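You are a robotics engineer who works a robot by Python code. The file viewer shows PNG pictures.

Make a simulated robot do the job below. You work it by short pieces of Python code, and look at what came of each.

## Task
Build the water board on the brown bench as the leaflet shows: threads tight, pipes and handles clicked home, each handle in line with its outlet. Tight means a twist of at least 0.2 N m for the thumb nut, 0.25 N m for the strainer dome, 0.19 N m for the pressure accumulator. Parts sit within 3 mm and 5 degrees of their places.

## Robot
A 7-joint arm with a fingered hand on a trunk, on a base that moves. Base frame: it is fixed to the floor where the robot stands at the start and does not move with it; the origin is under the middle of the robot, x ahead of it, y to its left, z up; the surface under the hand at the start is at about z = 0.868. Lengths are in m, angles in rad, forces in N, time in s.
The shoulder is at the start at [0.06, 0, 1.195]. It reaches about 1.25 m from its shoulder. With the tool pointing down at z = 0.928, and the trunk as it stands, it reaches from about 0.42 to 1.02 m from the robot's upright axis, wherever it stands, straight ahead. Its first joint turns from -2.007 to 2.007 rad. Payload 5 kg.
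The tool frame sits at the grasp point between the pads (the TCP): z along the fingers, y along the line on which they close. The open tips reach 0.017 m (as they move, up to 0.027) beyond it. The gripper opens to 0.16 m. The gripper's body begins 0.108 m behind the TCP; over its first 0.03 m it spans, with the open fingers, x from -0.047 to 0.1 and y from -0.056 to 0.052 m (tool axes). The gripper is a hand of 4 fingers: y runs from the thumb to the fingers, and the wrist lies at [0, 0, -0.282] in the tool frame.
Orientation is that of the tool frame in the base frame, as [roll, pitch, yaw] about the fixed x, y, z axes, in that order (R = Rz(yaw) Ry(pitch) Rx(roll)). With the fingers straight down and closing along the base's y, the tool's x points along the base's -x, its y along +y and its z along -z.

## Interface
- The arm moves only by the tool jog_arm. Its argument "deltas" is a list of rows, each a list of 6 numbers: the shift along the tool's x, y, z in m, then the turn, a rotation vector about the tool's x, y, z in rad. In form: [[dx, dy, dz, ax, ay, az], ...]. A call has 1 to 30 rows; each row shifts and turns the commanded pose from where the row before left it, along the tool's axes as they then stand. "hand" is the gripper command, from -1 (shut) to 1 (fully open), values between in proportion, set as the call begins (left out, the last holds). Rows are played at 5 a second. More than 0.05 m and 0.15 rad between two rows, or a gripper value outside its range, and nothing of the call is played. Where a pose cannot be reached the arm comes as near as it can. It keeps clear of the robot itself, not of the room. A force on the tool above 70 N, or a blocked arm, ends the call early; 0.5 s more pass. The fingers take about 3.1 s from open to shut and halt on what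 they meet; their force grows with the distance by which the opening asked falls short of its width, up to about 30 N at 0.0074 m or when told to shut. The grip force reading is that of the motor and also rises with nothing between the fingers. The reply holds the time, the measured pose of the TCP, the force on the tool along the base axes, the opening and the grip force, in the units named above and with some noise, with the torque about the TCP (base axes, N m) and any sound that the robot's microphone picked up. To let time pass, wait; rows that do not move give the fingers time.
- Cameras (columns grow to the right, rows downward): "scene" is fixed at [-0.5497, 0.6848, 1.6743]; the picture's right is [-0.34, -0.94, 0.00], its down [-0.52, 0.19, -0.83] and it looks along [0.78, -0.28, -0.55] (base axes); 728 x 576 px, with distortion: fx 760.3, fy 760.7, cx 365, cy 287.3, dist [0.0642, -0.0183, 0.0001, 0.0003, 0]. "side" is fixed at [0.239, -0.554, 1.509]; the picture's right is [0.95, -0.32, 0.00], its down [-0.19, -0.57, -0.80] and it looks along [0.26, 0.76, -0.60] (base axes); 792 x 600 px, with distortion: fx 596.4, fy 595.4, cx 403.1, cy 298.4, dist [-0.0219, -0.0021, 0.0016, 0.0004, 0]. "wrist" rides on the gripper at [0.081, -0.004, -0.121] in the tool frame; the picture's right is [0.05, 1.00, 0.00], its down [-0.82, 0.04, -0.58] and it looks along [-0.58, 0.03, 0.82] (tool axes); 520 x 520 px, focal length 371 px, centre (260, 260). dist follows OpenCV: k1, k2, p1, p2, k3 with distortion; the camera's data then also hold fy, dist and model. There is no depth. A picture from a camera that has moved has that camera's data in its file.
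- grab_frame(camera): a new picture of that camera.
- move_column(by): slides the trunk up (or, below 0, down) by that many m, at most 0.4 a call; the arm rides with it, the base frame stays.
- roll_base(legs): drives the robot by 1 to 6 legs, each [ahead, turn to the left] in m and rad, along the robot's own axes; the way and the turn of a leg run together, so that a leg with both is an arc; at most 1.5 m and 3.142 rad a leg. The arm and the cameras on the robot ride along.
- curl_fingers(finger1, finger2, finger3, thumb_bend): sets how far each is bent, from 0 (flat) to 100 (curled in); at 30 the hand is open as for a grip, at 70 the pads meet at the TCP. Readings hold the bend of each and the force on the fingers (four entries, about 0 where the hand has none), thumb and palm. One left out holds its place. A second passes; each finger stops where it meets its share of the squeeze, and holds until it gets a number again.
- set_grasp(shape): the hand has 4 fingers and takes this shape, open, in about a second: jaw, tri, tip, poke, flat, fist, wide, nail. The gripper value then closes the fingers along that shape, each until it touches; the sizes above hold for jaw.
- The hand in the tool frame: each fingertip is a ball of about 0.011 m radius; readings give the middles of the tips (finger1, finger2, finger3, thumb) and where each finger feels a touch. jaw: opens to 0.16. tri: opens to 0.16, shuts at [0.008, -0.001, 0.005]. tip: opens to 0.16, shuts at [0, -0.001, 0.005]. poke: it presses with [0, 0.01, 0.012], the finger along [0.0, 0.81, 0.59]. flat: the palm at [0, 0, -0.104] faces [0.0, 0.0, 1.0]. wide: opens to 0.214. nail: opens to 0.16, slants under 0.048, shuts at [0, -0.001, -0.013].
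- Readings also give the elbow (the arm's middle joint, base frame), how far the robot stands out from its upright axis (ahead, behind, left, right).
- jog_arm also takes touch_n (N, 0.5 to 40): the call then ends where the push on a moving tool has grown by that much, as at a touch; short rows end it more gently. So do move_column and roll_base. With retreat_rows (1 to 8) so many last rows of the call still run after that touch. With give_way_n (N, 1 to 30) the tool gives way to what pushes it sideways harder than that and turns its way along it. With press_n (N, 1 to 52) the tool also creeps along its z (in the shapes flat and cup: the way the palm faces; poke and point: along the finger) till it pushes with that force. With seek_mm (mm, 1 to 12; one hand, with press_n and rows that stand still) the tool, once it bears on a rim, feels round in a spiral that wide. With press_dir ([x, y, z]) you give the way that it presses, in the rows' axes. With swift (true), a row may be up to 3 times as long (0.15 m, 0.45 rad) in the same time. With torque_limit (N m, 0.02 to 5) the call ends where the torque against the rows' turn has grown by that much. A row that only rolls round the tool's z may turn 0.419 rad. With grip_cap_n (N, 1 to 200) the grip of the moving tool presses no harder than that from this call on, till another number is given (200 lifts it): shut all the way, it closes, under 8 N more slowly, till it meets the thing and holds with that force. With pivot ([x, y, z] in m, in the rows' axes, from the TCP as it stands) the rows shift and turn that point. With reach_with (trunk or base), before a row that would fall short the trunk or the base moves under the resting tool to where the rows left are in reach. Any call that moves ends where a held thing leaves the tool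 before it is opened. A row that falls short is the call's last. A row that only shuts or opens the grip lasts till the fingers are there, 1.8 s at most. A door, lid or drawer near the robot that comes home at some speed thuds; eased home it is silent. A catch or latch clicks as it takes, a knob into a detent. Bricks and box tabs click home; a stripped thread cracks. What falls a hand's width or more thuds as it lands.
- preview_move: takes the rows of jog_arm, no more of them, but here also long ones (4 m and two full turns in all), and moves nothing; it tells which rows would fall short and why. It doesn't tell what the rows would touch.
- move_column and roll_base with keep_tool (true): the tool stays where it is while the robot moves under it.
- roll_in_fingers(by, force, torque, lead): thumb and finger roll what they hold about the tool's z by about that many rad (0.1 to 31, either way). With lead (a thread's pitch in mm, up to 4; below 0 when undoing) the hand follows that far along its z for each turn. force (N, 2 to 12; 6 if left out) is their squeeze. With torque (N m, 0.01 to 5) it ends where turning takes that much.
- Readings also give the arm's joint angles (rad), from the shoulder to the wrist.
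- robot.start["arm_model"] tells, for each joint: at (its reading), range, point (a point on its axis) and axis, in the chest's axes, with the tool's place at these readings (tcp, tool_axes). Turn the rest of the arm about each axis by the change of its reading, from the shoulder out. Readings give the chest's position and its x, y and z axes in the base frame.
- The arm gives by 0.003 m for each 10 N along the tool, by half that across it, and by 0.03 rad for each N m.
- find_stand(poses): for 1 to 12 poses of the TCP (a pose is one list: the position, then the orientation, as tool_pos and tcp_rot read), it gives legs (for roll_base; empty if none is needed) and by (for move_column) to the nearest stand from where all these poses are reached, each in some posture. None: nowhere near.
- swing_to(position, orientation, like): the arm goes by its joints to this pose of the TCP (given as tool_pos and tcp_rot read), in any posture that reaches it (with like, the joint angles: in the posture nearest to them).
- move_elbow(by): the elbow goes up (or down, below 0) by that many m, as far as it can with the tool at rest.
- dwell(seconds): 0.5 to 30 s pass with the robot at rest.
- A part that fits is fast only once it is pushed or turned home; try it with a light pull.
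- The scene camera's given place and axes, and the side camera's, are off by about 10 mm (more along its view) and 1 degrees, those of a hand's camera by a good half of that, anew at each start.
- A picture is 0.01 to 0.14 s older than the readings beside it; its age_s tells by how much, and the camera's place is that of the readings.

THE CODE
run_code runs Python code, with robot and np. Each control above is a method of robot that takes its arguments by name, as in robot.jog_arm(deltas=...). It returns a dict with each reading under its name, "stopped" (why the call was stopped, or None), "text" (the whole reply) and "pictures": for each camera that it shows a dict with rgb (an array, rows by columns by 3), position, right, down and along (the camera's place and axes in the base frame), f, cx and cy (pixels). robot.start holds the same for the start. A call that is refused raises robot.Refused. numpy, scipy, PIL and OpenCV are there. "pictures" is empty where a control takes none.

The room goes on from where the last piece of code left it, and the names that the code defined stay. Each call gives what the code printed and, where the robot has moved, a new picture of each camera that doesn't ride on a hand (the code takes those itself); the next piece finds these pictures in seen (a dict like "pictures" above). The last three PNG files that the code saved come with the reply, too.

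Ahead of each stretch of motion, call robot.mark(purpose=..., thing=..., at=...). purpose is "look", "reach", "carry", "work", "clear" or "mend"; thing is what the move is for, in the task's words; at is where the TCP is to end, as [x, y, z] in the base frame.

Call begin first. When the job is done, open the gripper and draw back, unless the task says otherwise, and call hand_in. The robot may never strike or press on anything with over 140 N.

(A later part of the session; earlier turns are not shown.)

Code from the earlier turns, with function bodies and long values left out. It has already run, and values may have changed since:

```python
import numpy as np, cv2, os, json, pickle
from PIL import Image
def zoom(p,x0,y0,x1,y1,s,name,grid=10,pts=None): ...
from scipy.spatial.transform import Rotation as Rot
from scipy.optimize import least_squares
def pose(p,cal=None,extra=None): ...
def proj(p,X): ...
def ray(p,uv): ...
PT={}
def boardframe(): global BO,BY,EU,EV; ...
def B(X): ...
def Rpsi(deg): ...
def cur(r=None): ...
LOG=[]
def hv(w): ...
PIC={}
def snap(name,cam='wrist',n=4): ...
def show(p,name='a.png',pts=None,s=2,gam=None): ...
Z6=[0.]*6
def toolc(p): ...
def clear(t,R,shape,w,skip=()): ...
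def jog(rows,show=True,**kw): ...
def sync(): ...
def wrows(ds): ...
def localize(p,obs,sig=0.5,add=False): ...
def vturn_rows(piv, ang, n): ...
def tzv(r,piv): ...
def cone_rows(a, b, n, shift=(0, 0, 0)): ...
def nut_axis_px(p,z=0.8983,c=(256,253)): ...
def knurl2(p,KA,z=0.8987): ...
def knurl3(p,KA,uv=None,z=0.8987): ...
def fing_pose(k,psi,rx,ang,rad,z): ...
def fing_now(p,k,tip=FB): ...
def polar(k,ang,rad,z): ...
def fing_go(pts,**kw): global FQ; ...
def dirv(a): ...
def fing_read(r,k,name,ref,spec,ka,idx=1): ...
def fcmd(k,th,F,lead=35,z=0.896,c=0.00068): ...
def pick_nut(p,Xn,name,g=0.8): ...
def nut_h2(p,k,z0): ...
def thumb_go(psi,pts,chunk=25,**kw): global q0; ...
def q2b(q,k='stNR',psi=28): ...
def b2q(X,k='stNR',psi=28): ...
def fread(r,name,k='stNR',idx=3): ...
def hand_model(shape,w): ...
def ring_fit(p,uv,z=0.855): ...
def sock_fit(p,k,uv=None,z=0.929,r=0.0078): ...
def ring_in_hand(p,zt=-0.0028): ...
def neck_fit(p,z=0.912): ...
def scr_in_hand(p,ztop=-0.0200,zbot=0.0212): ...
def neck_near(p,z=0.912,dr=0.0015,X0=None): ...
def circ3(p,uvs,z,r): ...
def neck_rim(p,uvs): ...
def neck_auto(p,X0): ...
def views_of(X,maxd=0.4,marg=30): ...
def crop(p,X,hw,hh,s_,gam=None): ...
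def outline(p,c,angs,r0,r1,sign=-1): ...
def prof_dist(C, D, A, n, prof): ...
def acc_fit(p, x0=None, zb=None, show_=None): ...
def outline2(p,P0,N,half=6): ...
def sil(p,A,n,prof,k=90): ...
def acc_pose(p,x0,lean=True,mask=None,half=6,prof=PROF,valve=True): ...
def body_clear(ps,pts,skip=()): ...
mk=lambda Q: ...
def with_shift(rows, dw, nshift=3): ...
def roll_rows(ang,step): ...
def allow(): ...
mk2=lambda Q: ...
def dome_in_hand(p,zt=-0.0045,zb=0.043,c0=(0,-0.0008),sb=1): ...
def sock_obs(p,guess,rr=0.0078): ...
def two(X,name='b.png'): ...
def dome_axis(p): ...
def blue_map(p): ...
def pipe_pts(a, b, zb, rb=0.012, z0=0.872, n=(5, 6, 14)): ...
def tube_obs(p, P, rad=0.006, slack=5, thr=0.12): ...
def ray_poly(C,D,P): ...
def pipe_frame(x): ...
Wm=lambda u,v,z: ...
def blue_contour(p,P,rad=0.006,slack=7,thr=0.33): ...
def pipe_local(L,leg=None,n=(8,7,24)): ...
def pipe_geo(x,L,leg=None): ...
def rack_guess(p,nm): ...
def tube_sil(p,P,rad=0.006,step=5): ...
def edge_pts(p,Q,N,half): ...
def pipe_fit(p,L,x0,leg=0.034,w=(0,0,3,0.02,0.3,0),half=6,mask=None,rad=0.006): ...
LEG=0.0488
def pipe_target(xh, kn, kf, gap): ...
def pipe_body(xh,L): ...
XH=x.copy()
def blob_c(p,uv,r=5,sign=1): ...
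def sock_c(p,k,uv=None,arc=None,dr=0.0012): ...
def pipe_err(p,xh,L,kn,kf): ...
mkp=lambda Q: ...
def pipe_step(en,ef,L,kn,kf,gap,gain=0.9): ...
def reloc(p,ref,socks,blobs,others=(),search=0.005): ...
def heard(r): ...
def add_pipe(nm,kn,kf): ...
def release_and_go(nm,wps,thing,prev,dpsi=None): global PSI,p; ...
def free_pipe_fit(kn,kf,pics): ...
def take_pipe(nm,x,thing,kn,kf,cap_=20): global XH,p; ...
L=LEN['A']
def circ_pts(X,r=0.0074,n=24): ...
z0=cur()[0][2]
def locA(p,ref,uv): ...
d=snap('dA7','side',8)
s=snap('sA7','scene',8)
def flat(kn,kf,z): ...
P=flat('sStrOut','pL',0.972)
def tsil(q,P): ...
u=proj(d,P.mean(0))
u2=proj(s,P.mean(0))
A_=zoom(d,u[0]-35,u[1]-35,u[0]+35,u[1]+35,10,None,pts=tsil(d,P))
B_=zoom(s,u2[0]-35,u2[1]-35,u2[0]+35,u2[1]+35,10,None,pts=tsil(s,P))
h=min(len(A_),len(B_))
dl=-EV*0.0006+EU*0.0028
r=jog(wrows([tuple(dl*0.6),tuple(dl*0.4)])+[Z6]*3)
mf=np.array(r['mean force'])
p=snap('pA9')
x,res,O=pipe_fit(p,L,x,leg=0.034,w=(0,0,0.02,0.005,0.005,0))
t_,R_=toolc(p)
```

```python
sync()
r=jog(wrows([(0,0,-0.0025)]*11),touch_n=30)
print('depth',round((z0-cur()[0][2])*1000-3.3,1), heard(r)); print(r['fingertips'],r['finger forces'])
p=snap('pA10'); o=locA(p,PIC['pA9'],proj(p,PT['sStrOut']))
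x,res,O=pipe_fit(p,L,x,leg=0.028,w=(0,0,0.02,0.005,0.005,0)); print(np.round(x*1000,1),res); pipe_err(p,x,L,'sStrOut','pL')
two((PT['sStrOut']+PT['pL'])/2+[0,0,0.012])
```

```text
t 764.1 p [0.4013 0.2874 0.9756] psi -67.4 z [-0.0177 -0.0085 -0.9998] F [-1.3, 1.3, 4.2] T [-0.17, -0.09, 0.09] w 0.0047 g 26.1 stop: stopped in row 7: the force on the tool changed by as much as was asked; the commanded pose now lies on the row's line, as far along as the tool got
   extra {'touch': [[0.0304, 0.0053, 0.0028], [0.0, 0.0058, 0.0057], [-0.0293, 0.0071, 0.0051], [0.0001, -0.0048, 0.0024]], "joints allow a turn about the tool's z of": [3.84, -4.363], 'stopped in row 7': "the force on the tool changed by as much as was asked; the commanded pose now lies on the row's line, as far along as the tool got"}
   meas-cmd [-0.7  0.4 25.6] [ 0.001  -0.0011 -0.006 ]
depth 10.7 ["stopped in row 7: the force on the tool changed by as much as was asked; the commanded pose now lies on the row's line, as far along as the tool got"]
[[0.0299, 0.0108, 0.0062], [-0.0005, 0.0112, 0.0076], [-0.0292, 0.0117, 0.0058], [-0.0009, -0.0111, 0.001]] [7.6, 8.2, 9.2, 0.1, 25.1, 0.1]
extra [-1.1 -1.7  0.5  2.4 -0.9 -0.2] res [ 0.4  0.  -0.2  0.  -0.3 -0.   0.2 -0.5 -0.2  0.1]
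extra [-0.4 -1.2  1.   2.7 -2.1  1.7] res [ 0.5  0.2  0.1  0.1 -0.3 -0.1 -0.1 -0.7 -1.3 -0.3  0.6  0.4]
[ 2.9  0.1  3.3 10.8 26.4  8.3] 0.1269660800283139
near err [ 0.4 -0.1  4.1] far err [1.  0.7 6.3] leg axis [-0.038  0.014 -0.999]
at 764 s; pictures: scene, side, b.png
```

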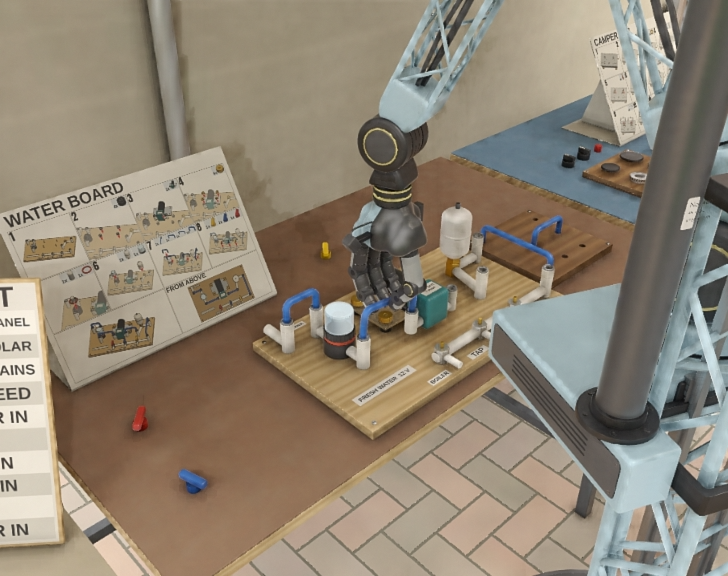

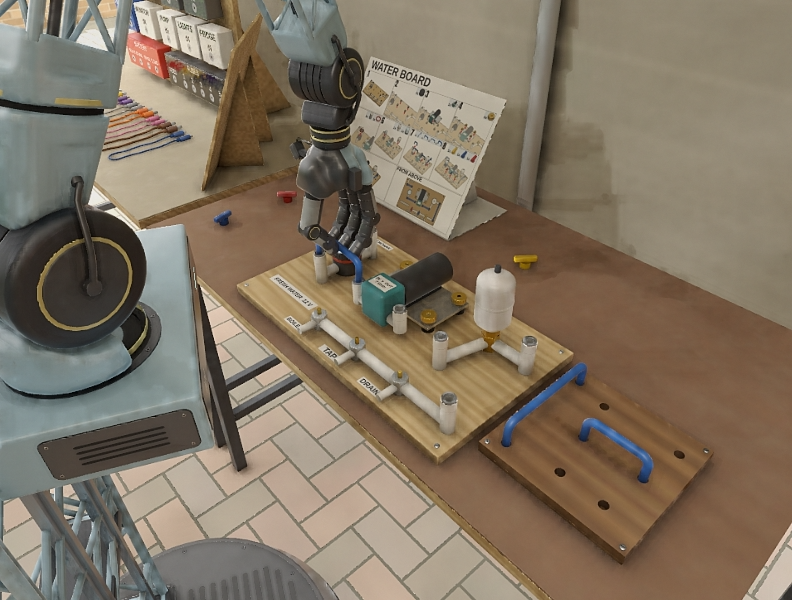

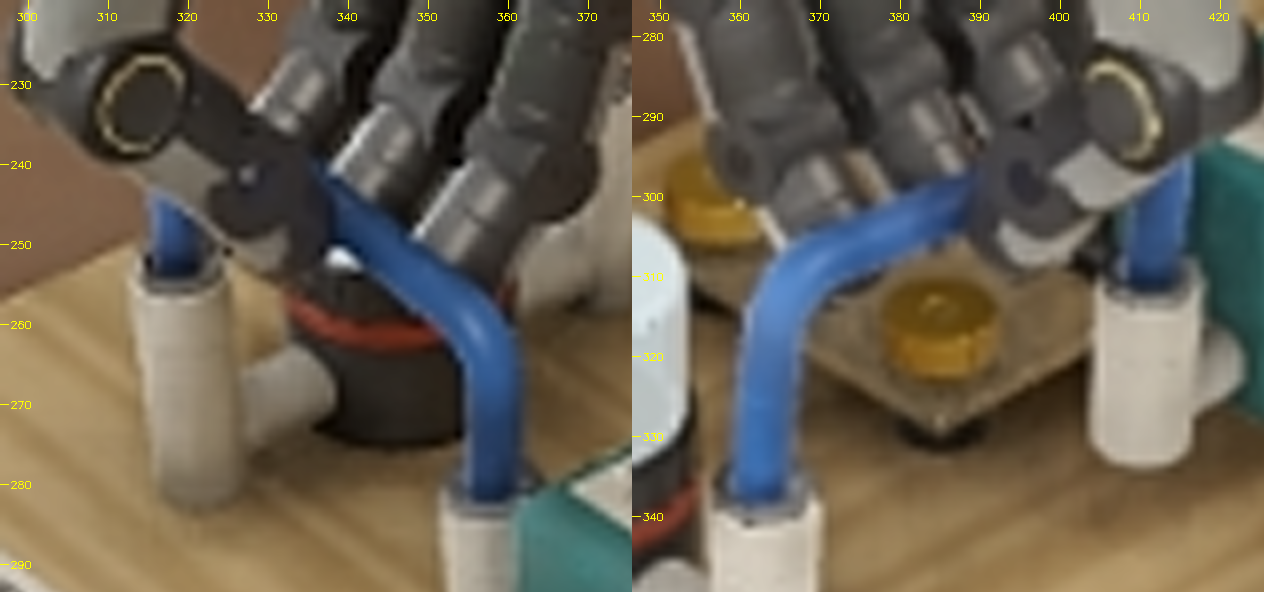

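```python
ks=[k for k in PIC if k.startswith('pc')]; print(ks)
ims=[zoom(PIC[k],200,20,330,370,2,None) for k in ['pc8','pc9','pc10','pc11','pA10'] if k in PIC]
Image.fromarray(np.hstack(ims)).resize((1625,875)).save('a.png')
for r_ in LOG[-19:]:
    t_=r_['text']; i=t_.find('heard'); print(r_['time'],t_[i:i+60].split('\n')[0] if i>=0 else '-')
for k in ks[-5:]: print(k,np.round(PIC[k]['position'],4))
```

```text
['pc1', 'pc2', 'pc3', 'pc4', 'pc5', 'pc6', 'pc7', 'pc8', 'pc9', 'pc10', 'pc11']
733.4 -
734.2 -
736.1 -
736.7 -
738.9 heard: snap
740.5 -
741.8 -
743.3 -
747.0 -
747.8 -
750.2 -
751.6 -
755.3 -
756.2 -
757.5 -
759.2 -
761.2 -
762.2 -
764.1 -
pc7 [0.4371 0.488  1.1093]
pc8 [0.4377 0.4913 1.0997]
pc9 [0.4377 0.4932 1.0912]
pc10 [0.438  0.4912 1.0905]
pc11 [0.4381 0.4935 1.0903]
at 764 s; pictures: a.png
```

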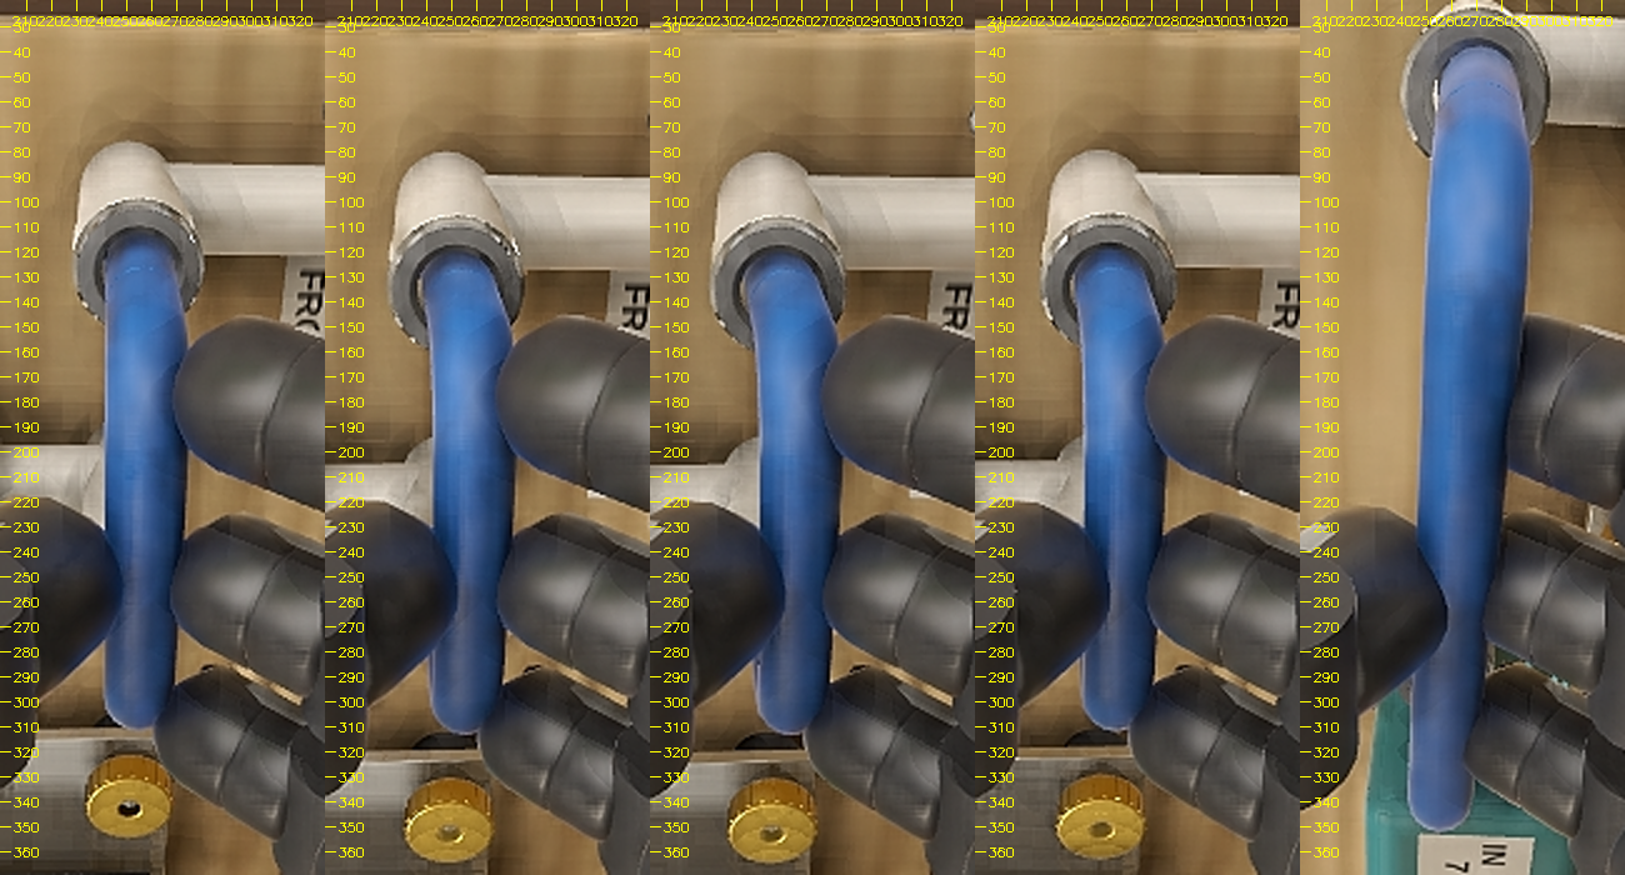

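```python
robot.mark(purpose='mend',thing='blue pipe (strainer to pump)',at=[0.4015,0.288,0.985])
sync(); za=cur()[0][2]
r=jog(wrows([(0,0,0.0018)]*3)+[Z6]*3); print('rise',(cur()[0][2]-za)*1000); print(r['fingertips'],r['finger forces'],heard(r))
p=snap('pA11'); o=locA(p,PIC['pA9'],proj(p,PT['sStrOut']))
x,res,O=pipe_fit(p,L,x,leg=0.034,w=(0,0,0.02,0.005,0.005,0)); print(np.round(x*1000,1),res); pipe_err(p,x,L,'sStrOut','pL')
zoom(p,200,10,330,370,3,'a.png',pts=np.vstack([O,proj(p,circ_pts(PT['sStrOut'])),proj(p,circ_pts(PT['pL'],0.0105))]))
two((PT['sStrOut']+PT['pL'])/2+[0,0,0.012])
```

```text
t 765.4 p [0.4015 0.2866 0.9774] psi -67.8 z [-0.0235 -0.0075 -0.9997] F [-0.1, 0.7, -9.4] T [-0.13, -0.05, 0.09] w 0.004 g 26.1 stop: None
   extra {'mean force': [0.46, 2.7, -7.76], 'touch': [[0.0303, 0.0058, 0.004], [-0.0002, 0.0065, 0.0059], [-0.0309, 0.0074, 0.0068], [0.0, -0.0047, 0.0034]], "joints allow a turn about the tool's z of": [3.84, -4.363]}
   meas-cmd [ 0.2 -0.8 -3.6] [0.005  0.0032 0.0069]
rise 1.8000000000000238
[[0.0299, 0.0112, 0.007], [0.0003, 0.0121, 0.0073], [-0.0301, 0.0127, 0.0079], [-0.0001, -0.0107, 0.0017]] [8.1, 8.6, 8.3, 0.1, 21.6, 0.0] []
extra [-0.4 -1.4 -0.2  1.2  1.1 -1.2] res [ 0.2 -0.1  0.3  0.3 -0.   0.   0.  -0.  -0.1 -0.1 -0.2 -0.2]
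extra [ 0.2 -0.9  0.4  1.2  0.2  0.4] res [ 0.3 -0.1  0.5  0.3  0.  -0.   0.1  0.1 -0.3 -0.3 -1.2 -0.7  0.5  0.4]
[ 3.5  0.2  4.6  3.9 19.1  3.7] 0.11144579296327398
near err [-0.1  0.3  5.1] far err [1.  1.3 6.5] leg axis [-0.034  0.009 -0.999]
at 765 s; pictures: scene, side, a.png, b.png
```

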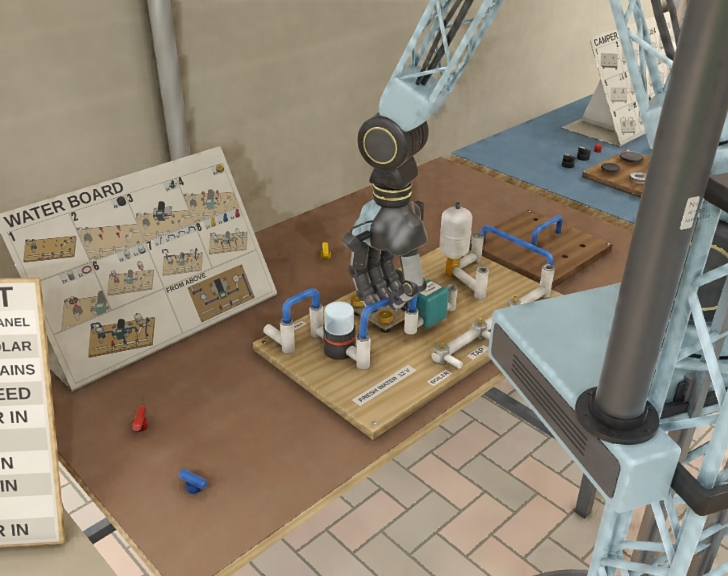

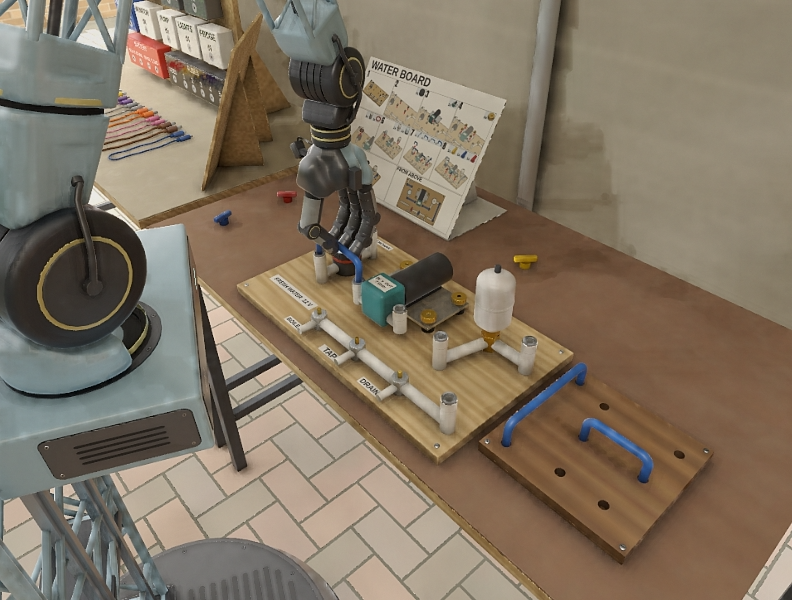

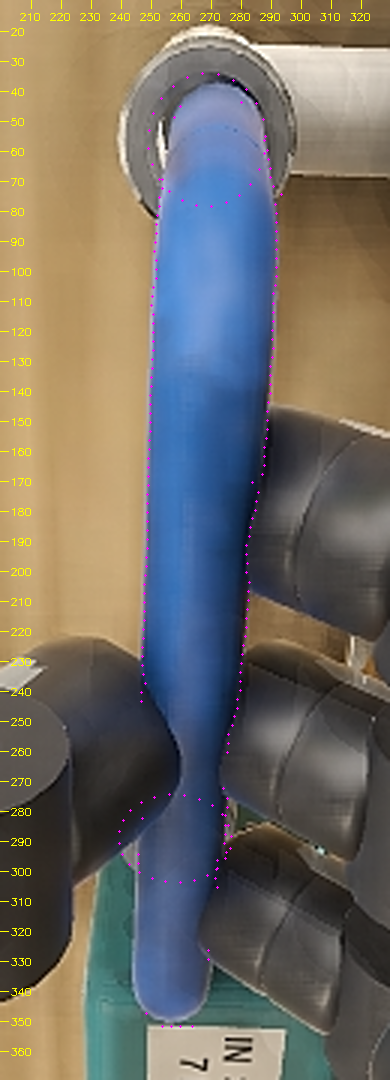

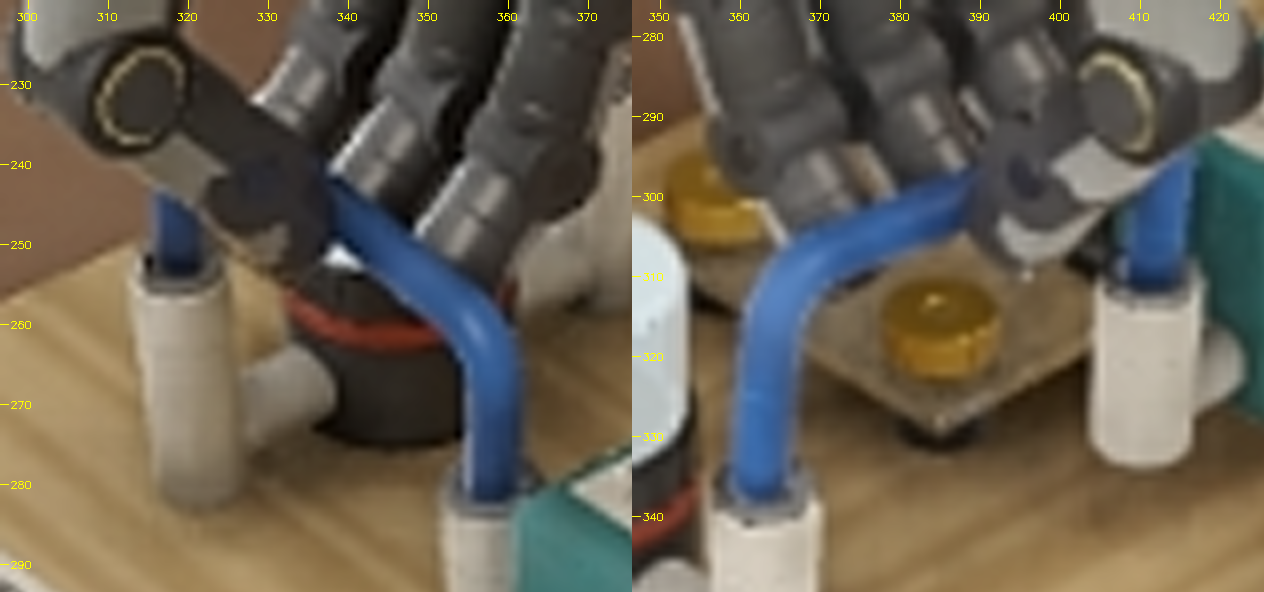

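```python
robot.mark(purpose='mend',thing='blue pipe (strainer to pump)',at=[0.4015,0.288,0.980])
sync()
r=jog(wrows([(0,0,-0.002),(0,0,0),(0,0,0),(0,0,0.002),(0,0,0)]),hand=hv(0.024)); print(r['fingertips'],r['finger forces'],heard(r))
p=snap('pA12'); o=locA(p,PIC['pA11'],proj(p,PT['sStrOut']))
x,res,O=pipe_fit(p,L,x,leg=0.036,w=(0,0,0.02,0.005,0.005,0)); print(np.round(x*1000,1),res); pipe_err(p,x,L,'sStrOut','pL')
t_,R_=toolc(p); print('bar centre',B(t_+R_@x[:3]),B((PT['sStrOut']+PT['pL'])/2))
zoom(p,200,10,330,370,3,'a.png',pts=np.vstack([O,proj(p,circ_pts(PT['sStrOut'])),proj(p,circ_pts(PT['pL'],0.0105))]))
two((PT['sStrOut']+PT['pL'])/2+[0,0,0.012])
```

```text
t 766.9 p [0.402  0.285  0.9796] psi -68.1 z [-0.0236 -0.0019 -0.9997] F [-0.1, -0.4, -0.5] T [0.0, 0.0, -0.01] w 0.0247 g 0.0 stop: None
   extra {"joints allow a turn about the tool's z of": [3.84, -4.363]}
   meas-cmd [ 0.5 -1.6  2.2] [-0.002   0.0051  0.0059]
[[0.03, 0.0222, 0.0072], [0.0003, 0.0233, 0.0058], [-0.0304, 0.0225, 0.0071], [-0.0001, -0.0252, 0.0043]] [0.1, 0.0, 0.1, 0.0, 0.0, 0.0] []
extra [ 0.   0.5  0.5  1.6  0.6 -0.1] res [-0.  -0.2 -0.3 -0.2 -0.1 -0.1  0.7 -0.1 -0.1  0.6]
extra [-0.4  0.1 -0.3  1.7  1.2 -1.3] res [ 0.  -0.2 -0.4 -0.2 -0.1 -0.1  0.8 -0.1  0.1  0.9 -0.2 -0.1]
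[  2.3   0.4   8.  -13.4  18.6 -10.2] 0.07678815789435942
near err [0.7 0.8 5. ] far err [0.4 1.2 7. ] leg axis [-0.018  0.02  -1.   ]
bar centre [-107.9547  -27.2679  971.2771] [-109.9079  -26.8149  928.5118]
at 767 s; pictures: scene, side, a.png, b.png
```

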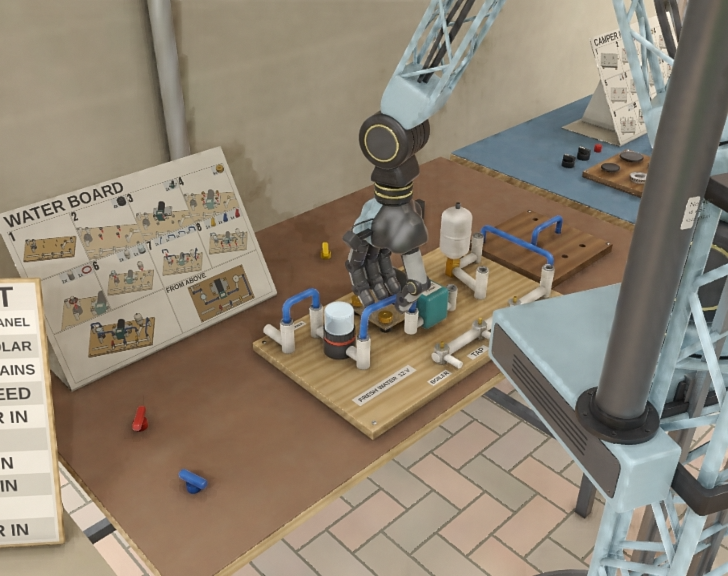

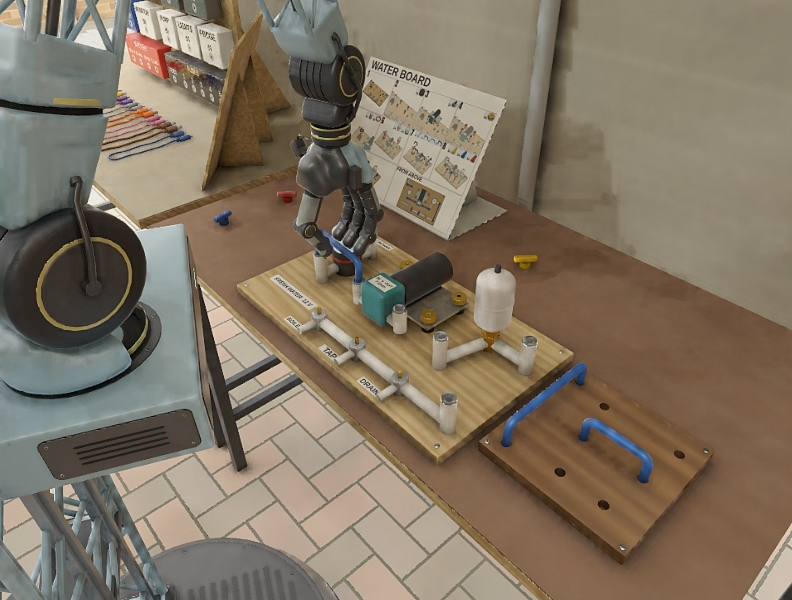

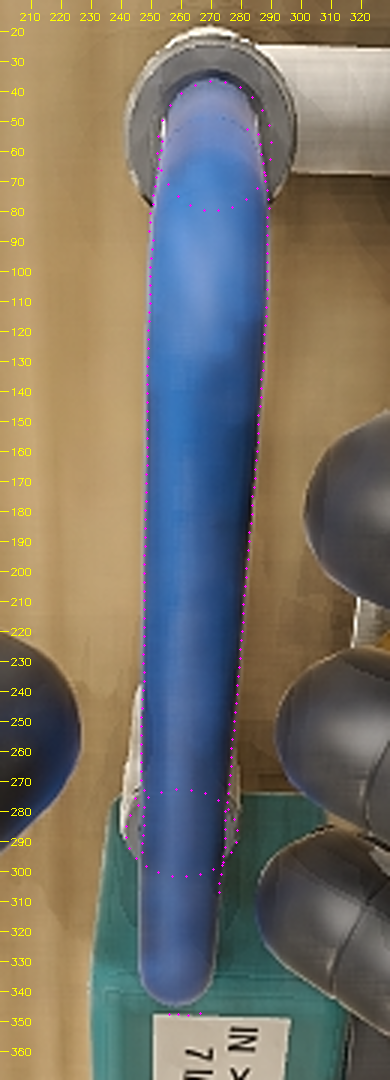

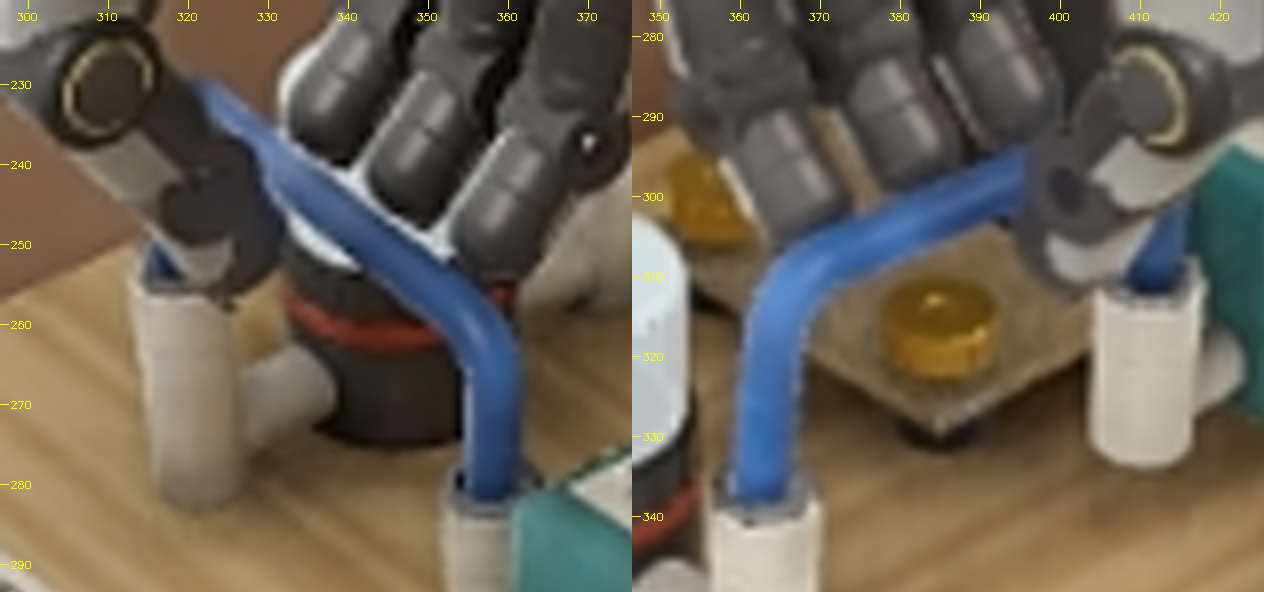

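```python
d=snap('dA12','side',10); s=snap('sA12','scene',10)
P=flat('sStrOut','pL',0.9712)
u=proj(d,P.mean(0)); u2=proj(s,P.mean(0))
socks=np.vstack([circ_pts(PT[k],0.0105,16) for k in ['sStrOut','pL']])
A_=zoom(d,u[0]-35,u[1]-32,u[0]+35,u[1]+38,10,None,pts=np.vstack([tsil(d,P),proj(d,socks)])); B_=zoom(s,u2[0]-35,u2[1]-32,u2[0]+35,u2[1]+38,10,None,pts=np.vstack([tsil(s,P),proj(s,socks)])); h=min(len(A_),len(B_))
Image.fromarray(np.hstack([A_[:h],B_[:h]])).save('b.png')
```

```text
at 767 s; pictures: b.png
```

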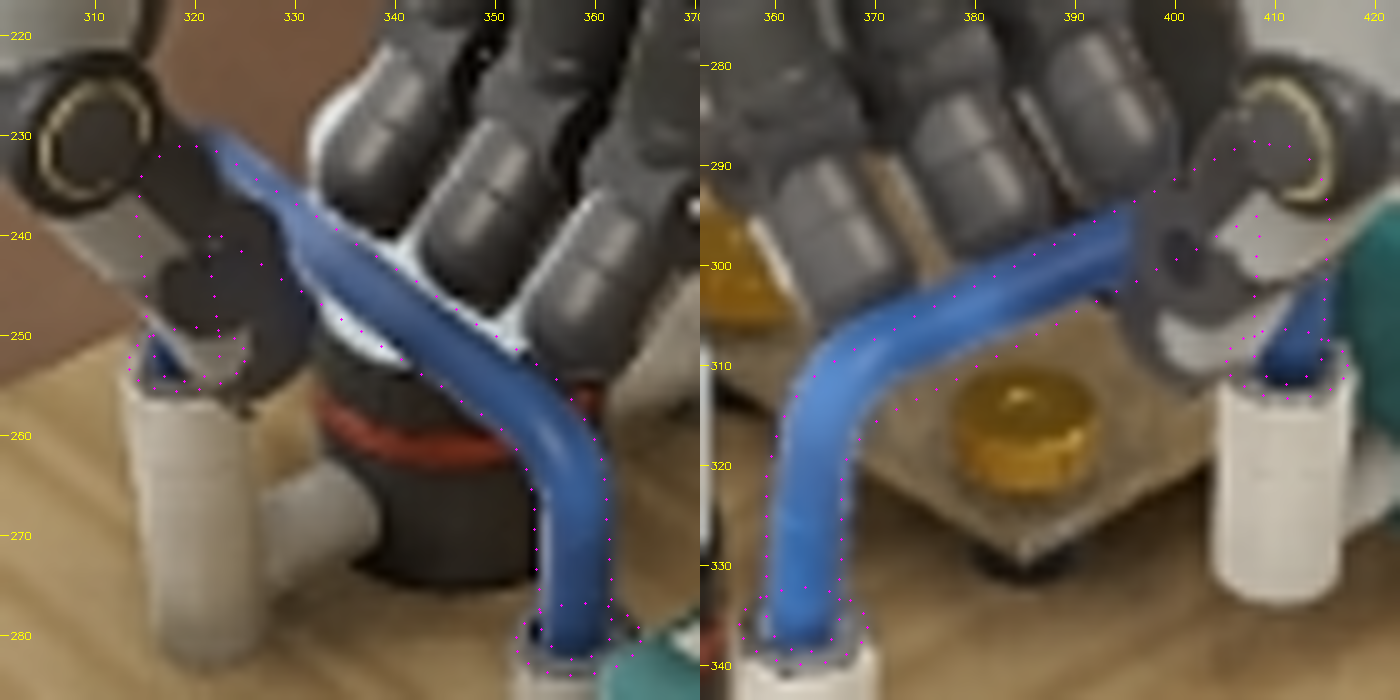

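```python
def world_pipe(x,L,leg):  # x: centre (3), rotvec in a frame with x=-u, z down
    return x[:3]+pipe_local(L,leg)@(Rpsi(-67.4)@Rot.from_rotvec(x[3:6]).as_matrix()).T
def fit3(pics,x0,L,leg=0.04,freeL=False,wr=None):
    x=np.r_[x0[:6],L]
    for it in range(3):
        RD=[]
        for q in pics:
            P=world_pipe(x,x[6],leg)
            if q['rgb'].shape[0]==520:
                Q,N=tube_sil(q,P,0.006,step=3); O=edge_pts(q,Q,N,6 if it==0 else 3); sg=0.15
            else: O=tube_obs(q,P,slack=3); sg=0.5
            RD.append((pose(q)[0],np.array([ray(q,uv)[1] for uv in O]),sg,O))
        def f(x):
            P=world_pipe(x,x[6],leg+0.006)
            e=np.concatenate([(ray_poly(C,D,P)-0.006)*1000/sg*(0.45 if sg<0.2 else 1) for C,D,sg,O in RD])
            return np.r_[np.sign(e)*np.sqrt(np.log1p(e*e/4))*2,(x[6]-L)*1000*(0.3 if freeL else 100)]
        s_=least_squares(f,x,x_scale=[0.001]*3+[0.02]*3+[0.001]); x=s_.x
    P=world_pipe(x,x[6],LEG); print('rot',np.round(x[3:6],3),'L',round(x[6]*1000,2),'near tip',B(P[0]).round(1),'far tip',B(P[-1]).round(1),[ (len(O),round(float(np.median(np.abs(ray_poly(C,D,world_pipe(x,x[6],leg+0.006))-0.006))*1000),2)) for C,D,sg,O in RD]); return x,RD
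x0=np.r_[Wm(-107.5,-27,0.9725),0,0.045,0]
print(B(PT['sStrOut']),B(PT['pL']))
xa,RD=fit3([p,d,s],x0,L); xb,RD=fit3([d,s],x0,L); xc,RD=fit3([p],x0,L); xd,RD=fit3([p,d,s],x0,L,freeL=True)
P=world_pipe(xd,xd[6],0.044)
A_=zoom(d,u[0]-35,u[1]-32,u[0]+35,u[1]+38,10,None,pts=tsil(d,P)); B_=zoom(s,u2[0]-35,u2[1]-32,u2[0]+35,u2[1]+38,10,None,pts=tsil(s,P)); h=min(len(A_),len(B_))
Image.fromarray(np.hstack([A_[:h],B_[:h]])).save('b.png')
Image.fromarray(np.hstack([zoom(p,235,10,305,130,8,None),zoom(p,235,10,305,130,8,None,pts=tsil(p,P)),zoom(p,225,235,295,355,8,None,pts=tsil(p,P))])).save('a.png')
```

```text
[-167.078   -26.1405  929.0237] [-52.7379 -27.4892 928.    ]
rot [ 0.002  0.086 -0.   ] L 114.86 near tip [-168.   -26.7  929.8] far tip [-53.5 -28.1 919.9] [(172, 0.2), (60, 0.75), (62, 0.49)]
rot [-0.012  0.093 -0.001] L 114.86 near tip [-168.1  -26.7  931.1] far tip [-53.7 -27.9 920.3] [(62, 0.75), (60, 0.48)]
rot [-0.     0.025 -0.002] L 114.86 near tip [-167.1  -26.6  924.3] far tip [-52.3 -27.8 921.5] [(172, 0.08)]
rot [ 0.004  0.085 -0.001] L 115.11 near tip [-168.1  -26.8  929.8] far tip [-53.4 -28.2 920. ] [(171, 0.19), (60, 0.76), (62, 0.47)]
at 767 s; pictures: b.png, a.png
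```

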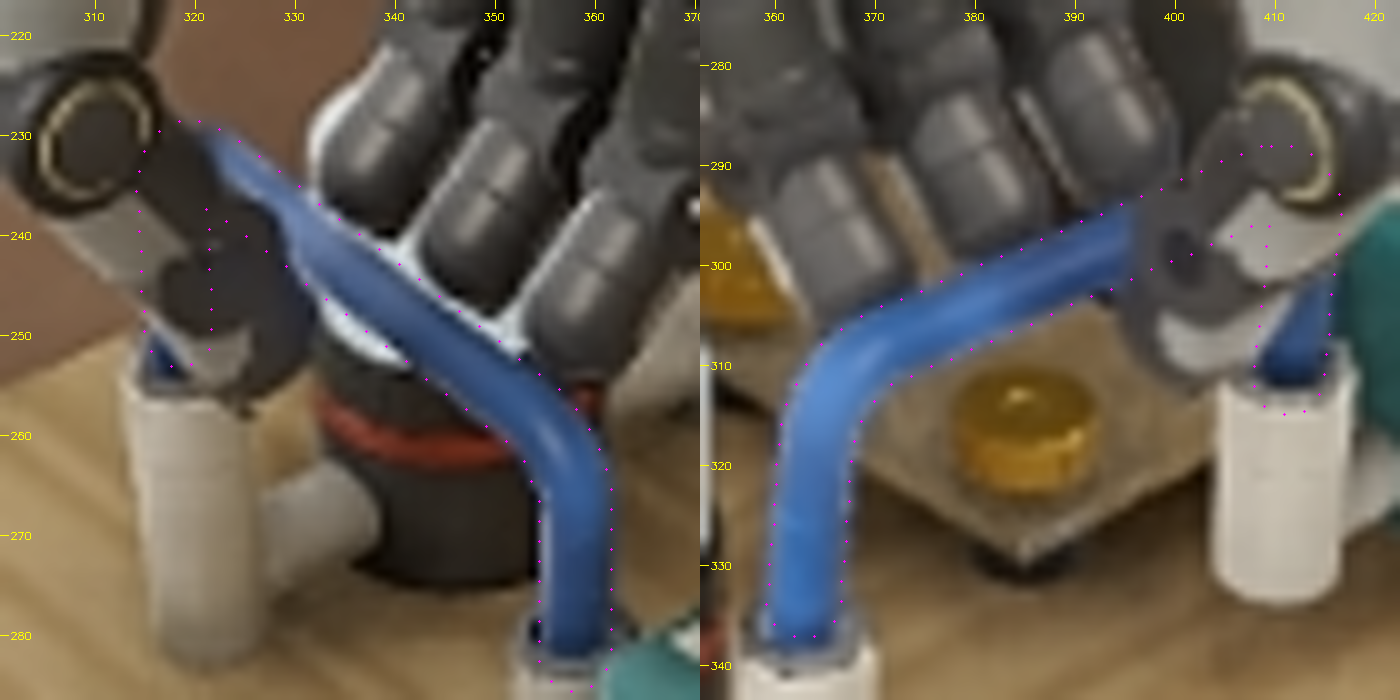

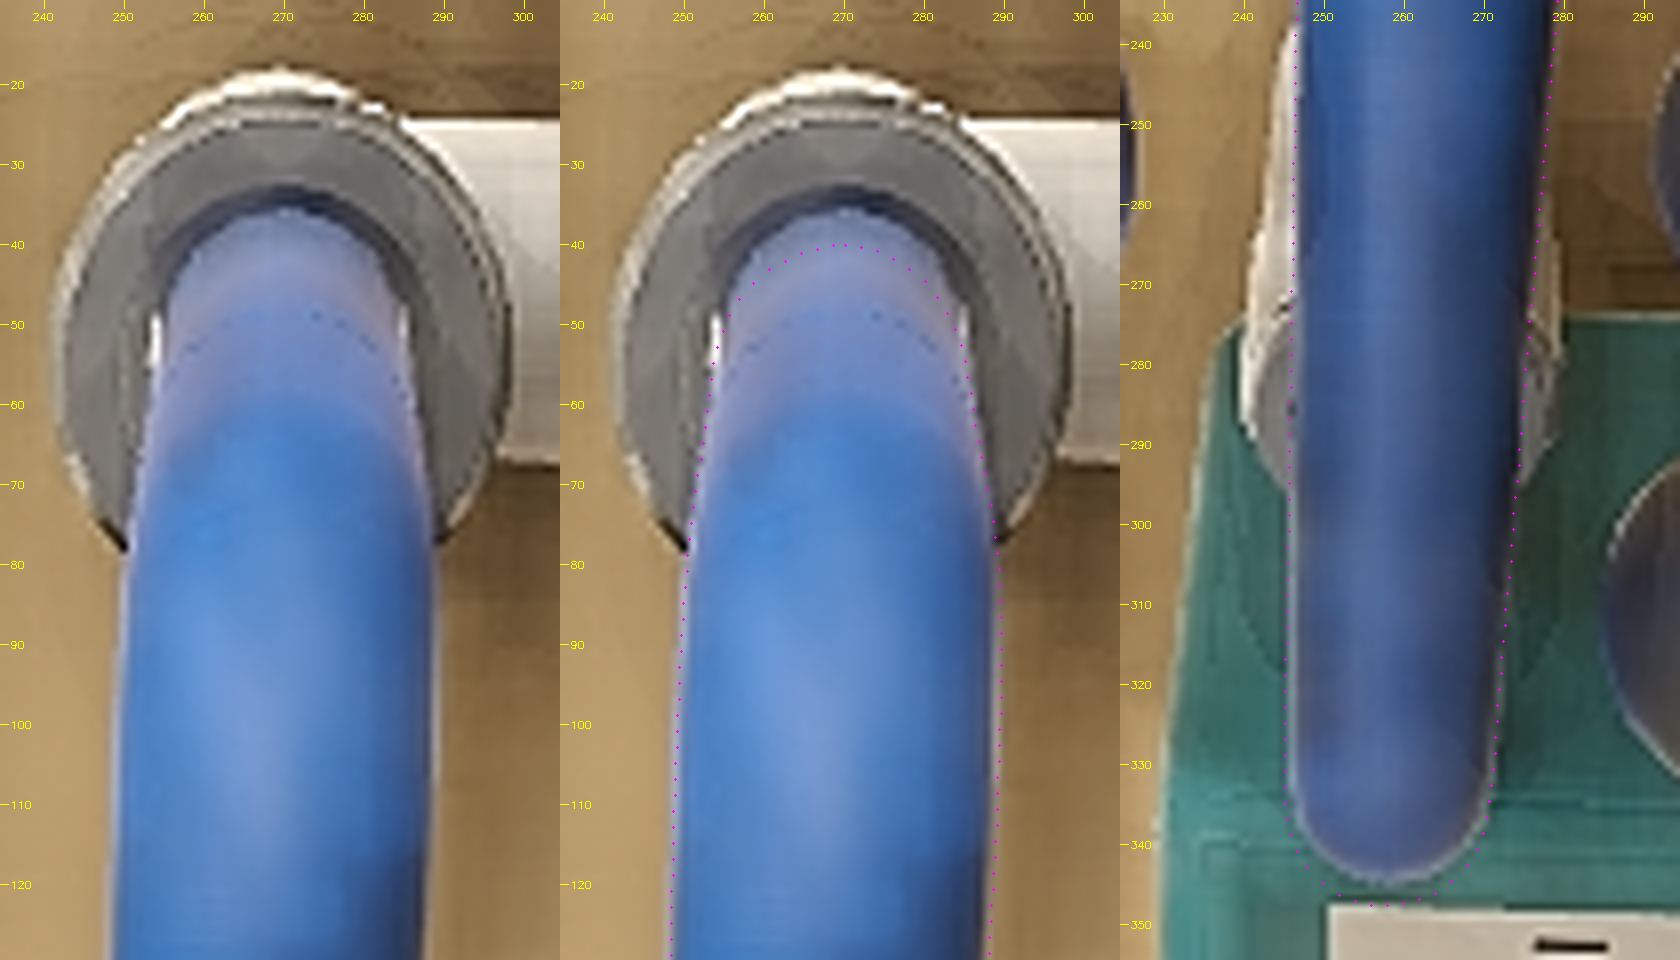

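```python
t_,R_=toolc(p); b0=B(t_); print(b0)
dl=EU*((-143-b0[0])/1000)+EV*0.0012+np.array([0,0,0.9825-t_[2]])
print(clear(cur()[0]+dl,cur()[1],'jaw',0.024,()),clear(cur()[0]+dl-[0,0,0.014],cur()[1],'jaw',0.006,()))
robot.mark(purpose='mend',thing='blue pipe (strainer to pump)',at=[float(v) for v in cur()[0]+dl]); sync()
r=jog(wrows([tuple(dl*f) for f in (0.3,0.45,0.25)])+[Z6]*2)
p=snap('pA13'); show(p,'a.png')
ob={}
ob['sStrOut'],res,E=sock_c(p,'sStrOut',proj(p,PT['sStrOut']),dr=0.0012); print(ob,proj(p,PT['sStrOut']))
two((PT['sStrOut']+PT['pL'])/2+[0,0,0.012])
```

```text
[-105.6165  -27.554   979.2876]
(16.6, 'dome') (11.9, 'dome')
t 768.0 p [0.3883 0.3215 0.9829] psi -68.0 z [-0.0228 -0.0038 -0.9997] F [0.3, -0.1, 0.3] T [0.02, 0.01, -0.01] w 0.0239 g 0.1 stop: None
   extra {'mean force': [-0.39, 0.62, 0.1], "joints allow a turn about the tool's z of": [3.491, -4.538]}
   meas-cmd [-0.   1.7  0.1] [ 0.    -0.002 -0.001]
{'sStrOut': (np.float64(260.31401043224236), np.float64(152.23925929618616))} [259.1283 152.1655]
at 768 s; pictures: scene, side, a.png, b.png
```

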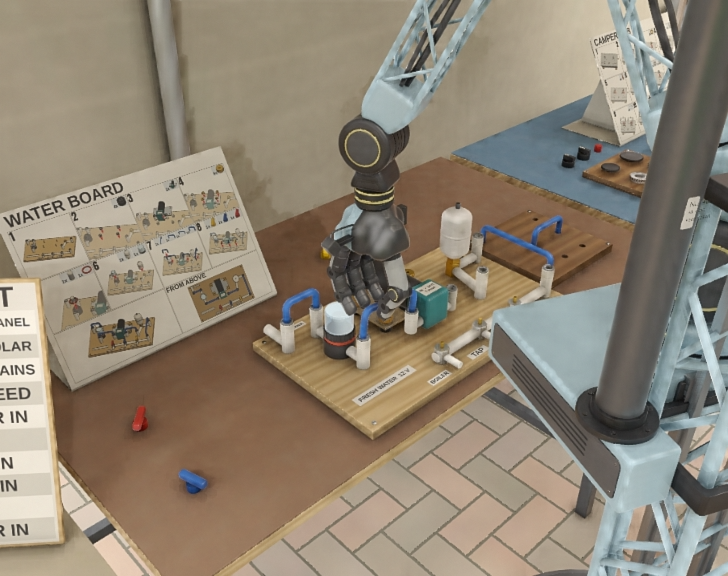

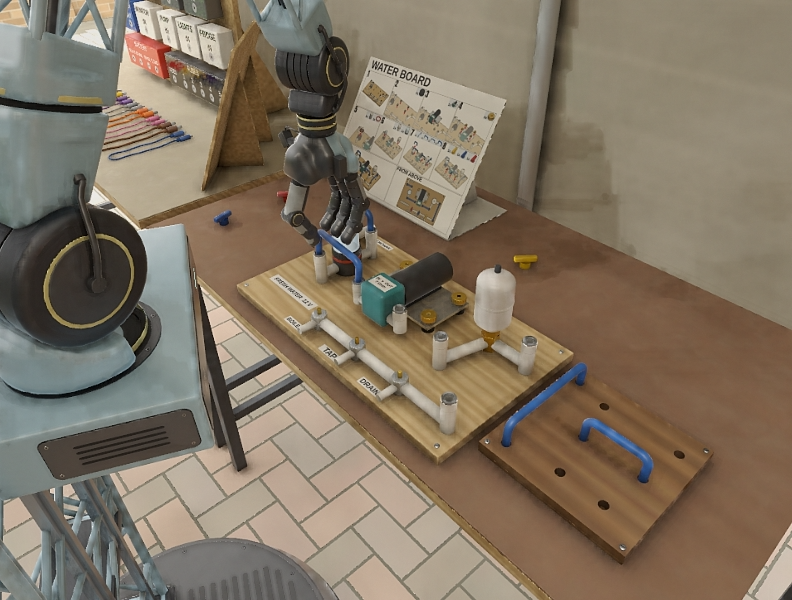

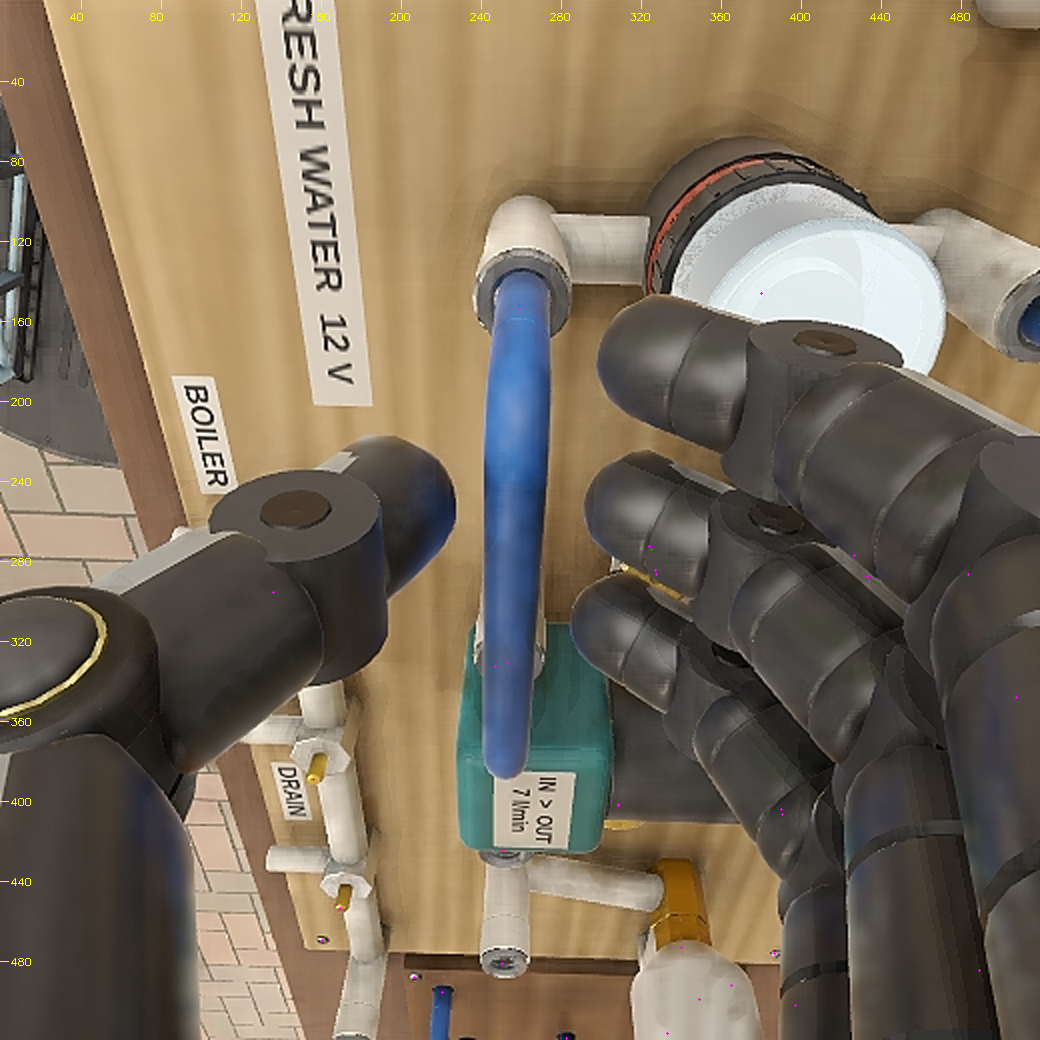

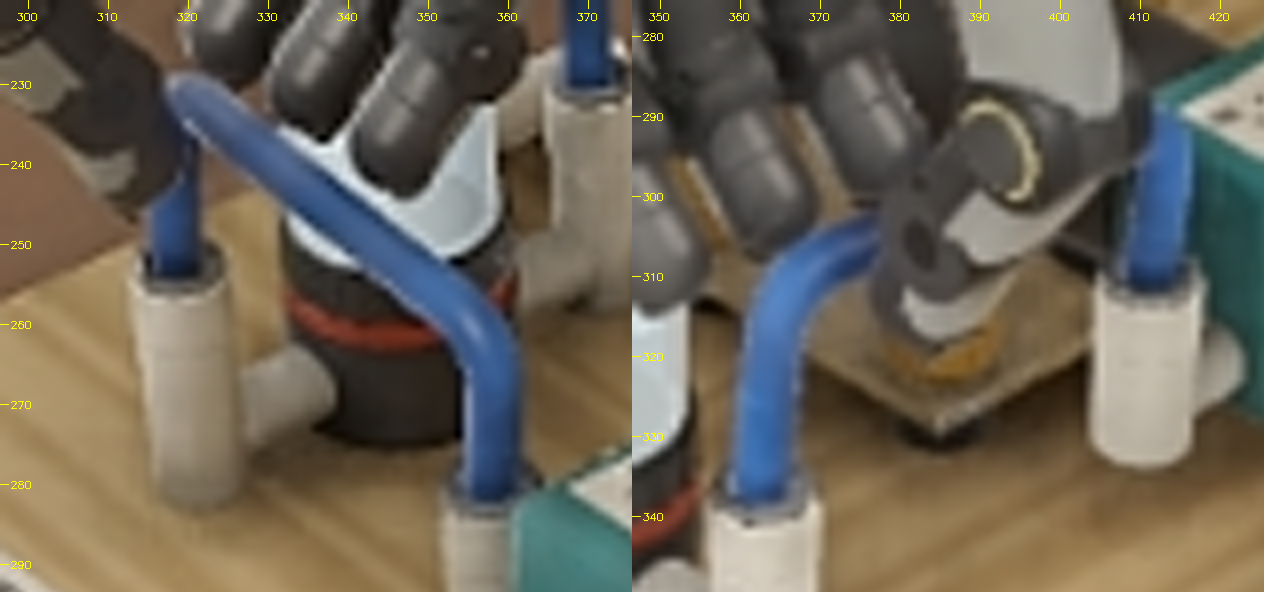

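```python
for k,uv in [('bNR',(161,469)),('rNL',(207,488)),('bFR',(387,476))]: ob[k]=blob_c(p,uv,2.6)
ob['sAccIn']=(251.8,480.8)
localize(p,ob)
d=snap('dA13','side',10); s=snap('sA13','scene',10)
def fitw(pics,x0,L,leg=0.04,rad=0.006,ends={}):
    x=np.r_[x0[:6],L,rad]
    for it in range(3):
        RD=[]
        for i,q in enumerate(pics):
            P=world_pipe(x,x[6],leg); Q,N=tube_sil(q,P,x[7],step=3); O=edge_pts(q,Q,N,4 if it==0 else 2)
            O=O[O[:,1]<Q[:,1].max()-9]
            if i in ends: O=np.vstack([O]+[ends[i]]*6)
            RD.append((pose(q)[0],np.array([ray(q,uv)[1] for uv in O]),O))
        def f(x):
            P=world_pipe(x,x[6],leg+0.004); e=np.concatenate([(ray_poly(C,D,P)-x[7])*1000/0.2 for C,D,O in RD])
            return np.r_[np.sign(e)*np.sqrt(np.log1p(e*e/4))*2,(x[6]-L)*1000*1]
        x=least_squares(f,x,x_scale=[0.001]*3+[0.02]*3+[0.001]*2).x
    P=world_pipe(x,x[6],LEG); print('rot',np.round(x[3:6],3),'L',round(x[6]*1000,2),'r',round(x[7]*1000,2),'near tip',B(P[0]).round(1),'far tip',B(P[-1]).round(1),[(len(O),round(float(np.median(np.abs(ray_poly(C,D,world_pipe(x,x[6],leg+0.004))-x[7]))*1000),2)) for C,D,O in RD]); return x
xw=fitw([PIC['pA12'],p],np.r_[Wm(-107.5,-27,0.9735),0,0.06,0],L,ends={0:(257.5,344.3),1:(253,388.3)})
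P=world_pipe(xw,xw[6],LEG)
Image.fromarray(np.hstack([zoom(p,228,110,295,200,9,None),zoom(p,228,110,295,200,9,None,pts=np.vstack([tube_sil(p,P,xw[7],step=2)[0],proj(p,circ_pts(PT['sStrOut'])),proj(p,circ_pts(P[0],xw[7]))]))])).save('a.png')
```

```text
extra [-0.3  0.   0.2  0.1 -1.5 -0.2] res [ 0.1 -0.2  0.6 -0.   0.6  0.2 -1.9 -0.3 -0.4  0.6]
rot [-0.006  0.013 -0.   ] L 119.35 r 6.45 near tip [-164.   -26.   913.8] far tip [-44.6 -27.4 912.3] [(174, 0.17), (133, 0.3)]
at 768 s; pictures: a.png
```

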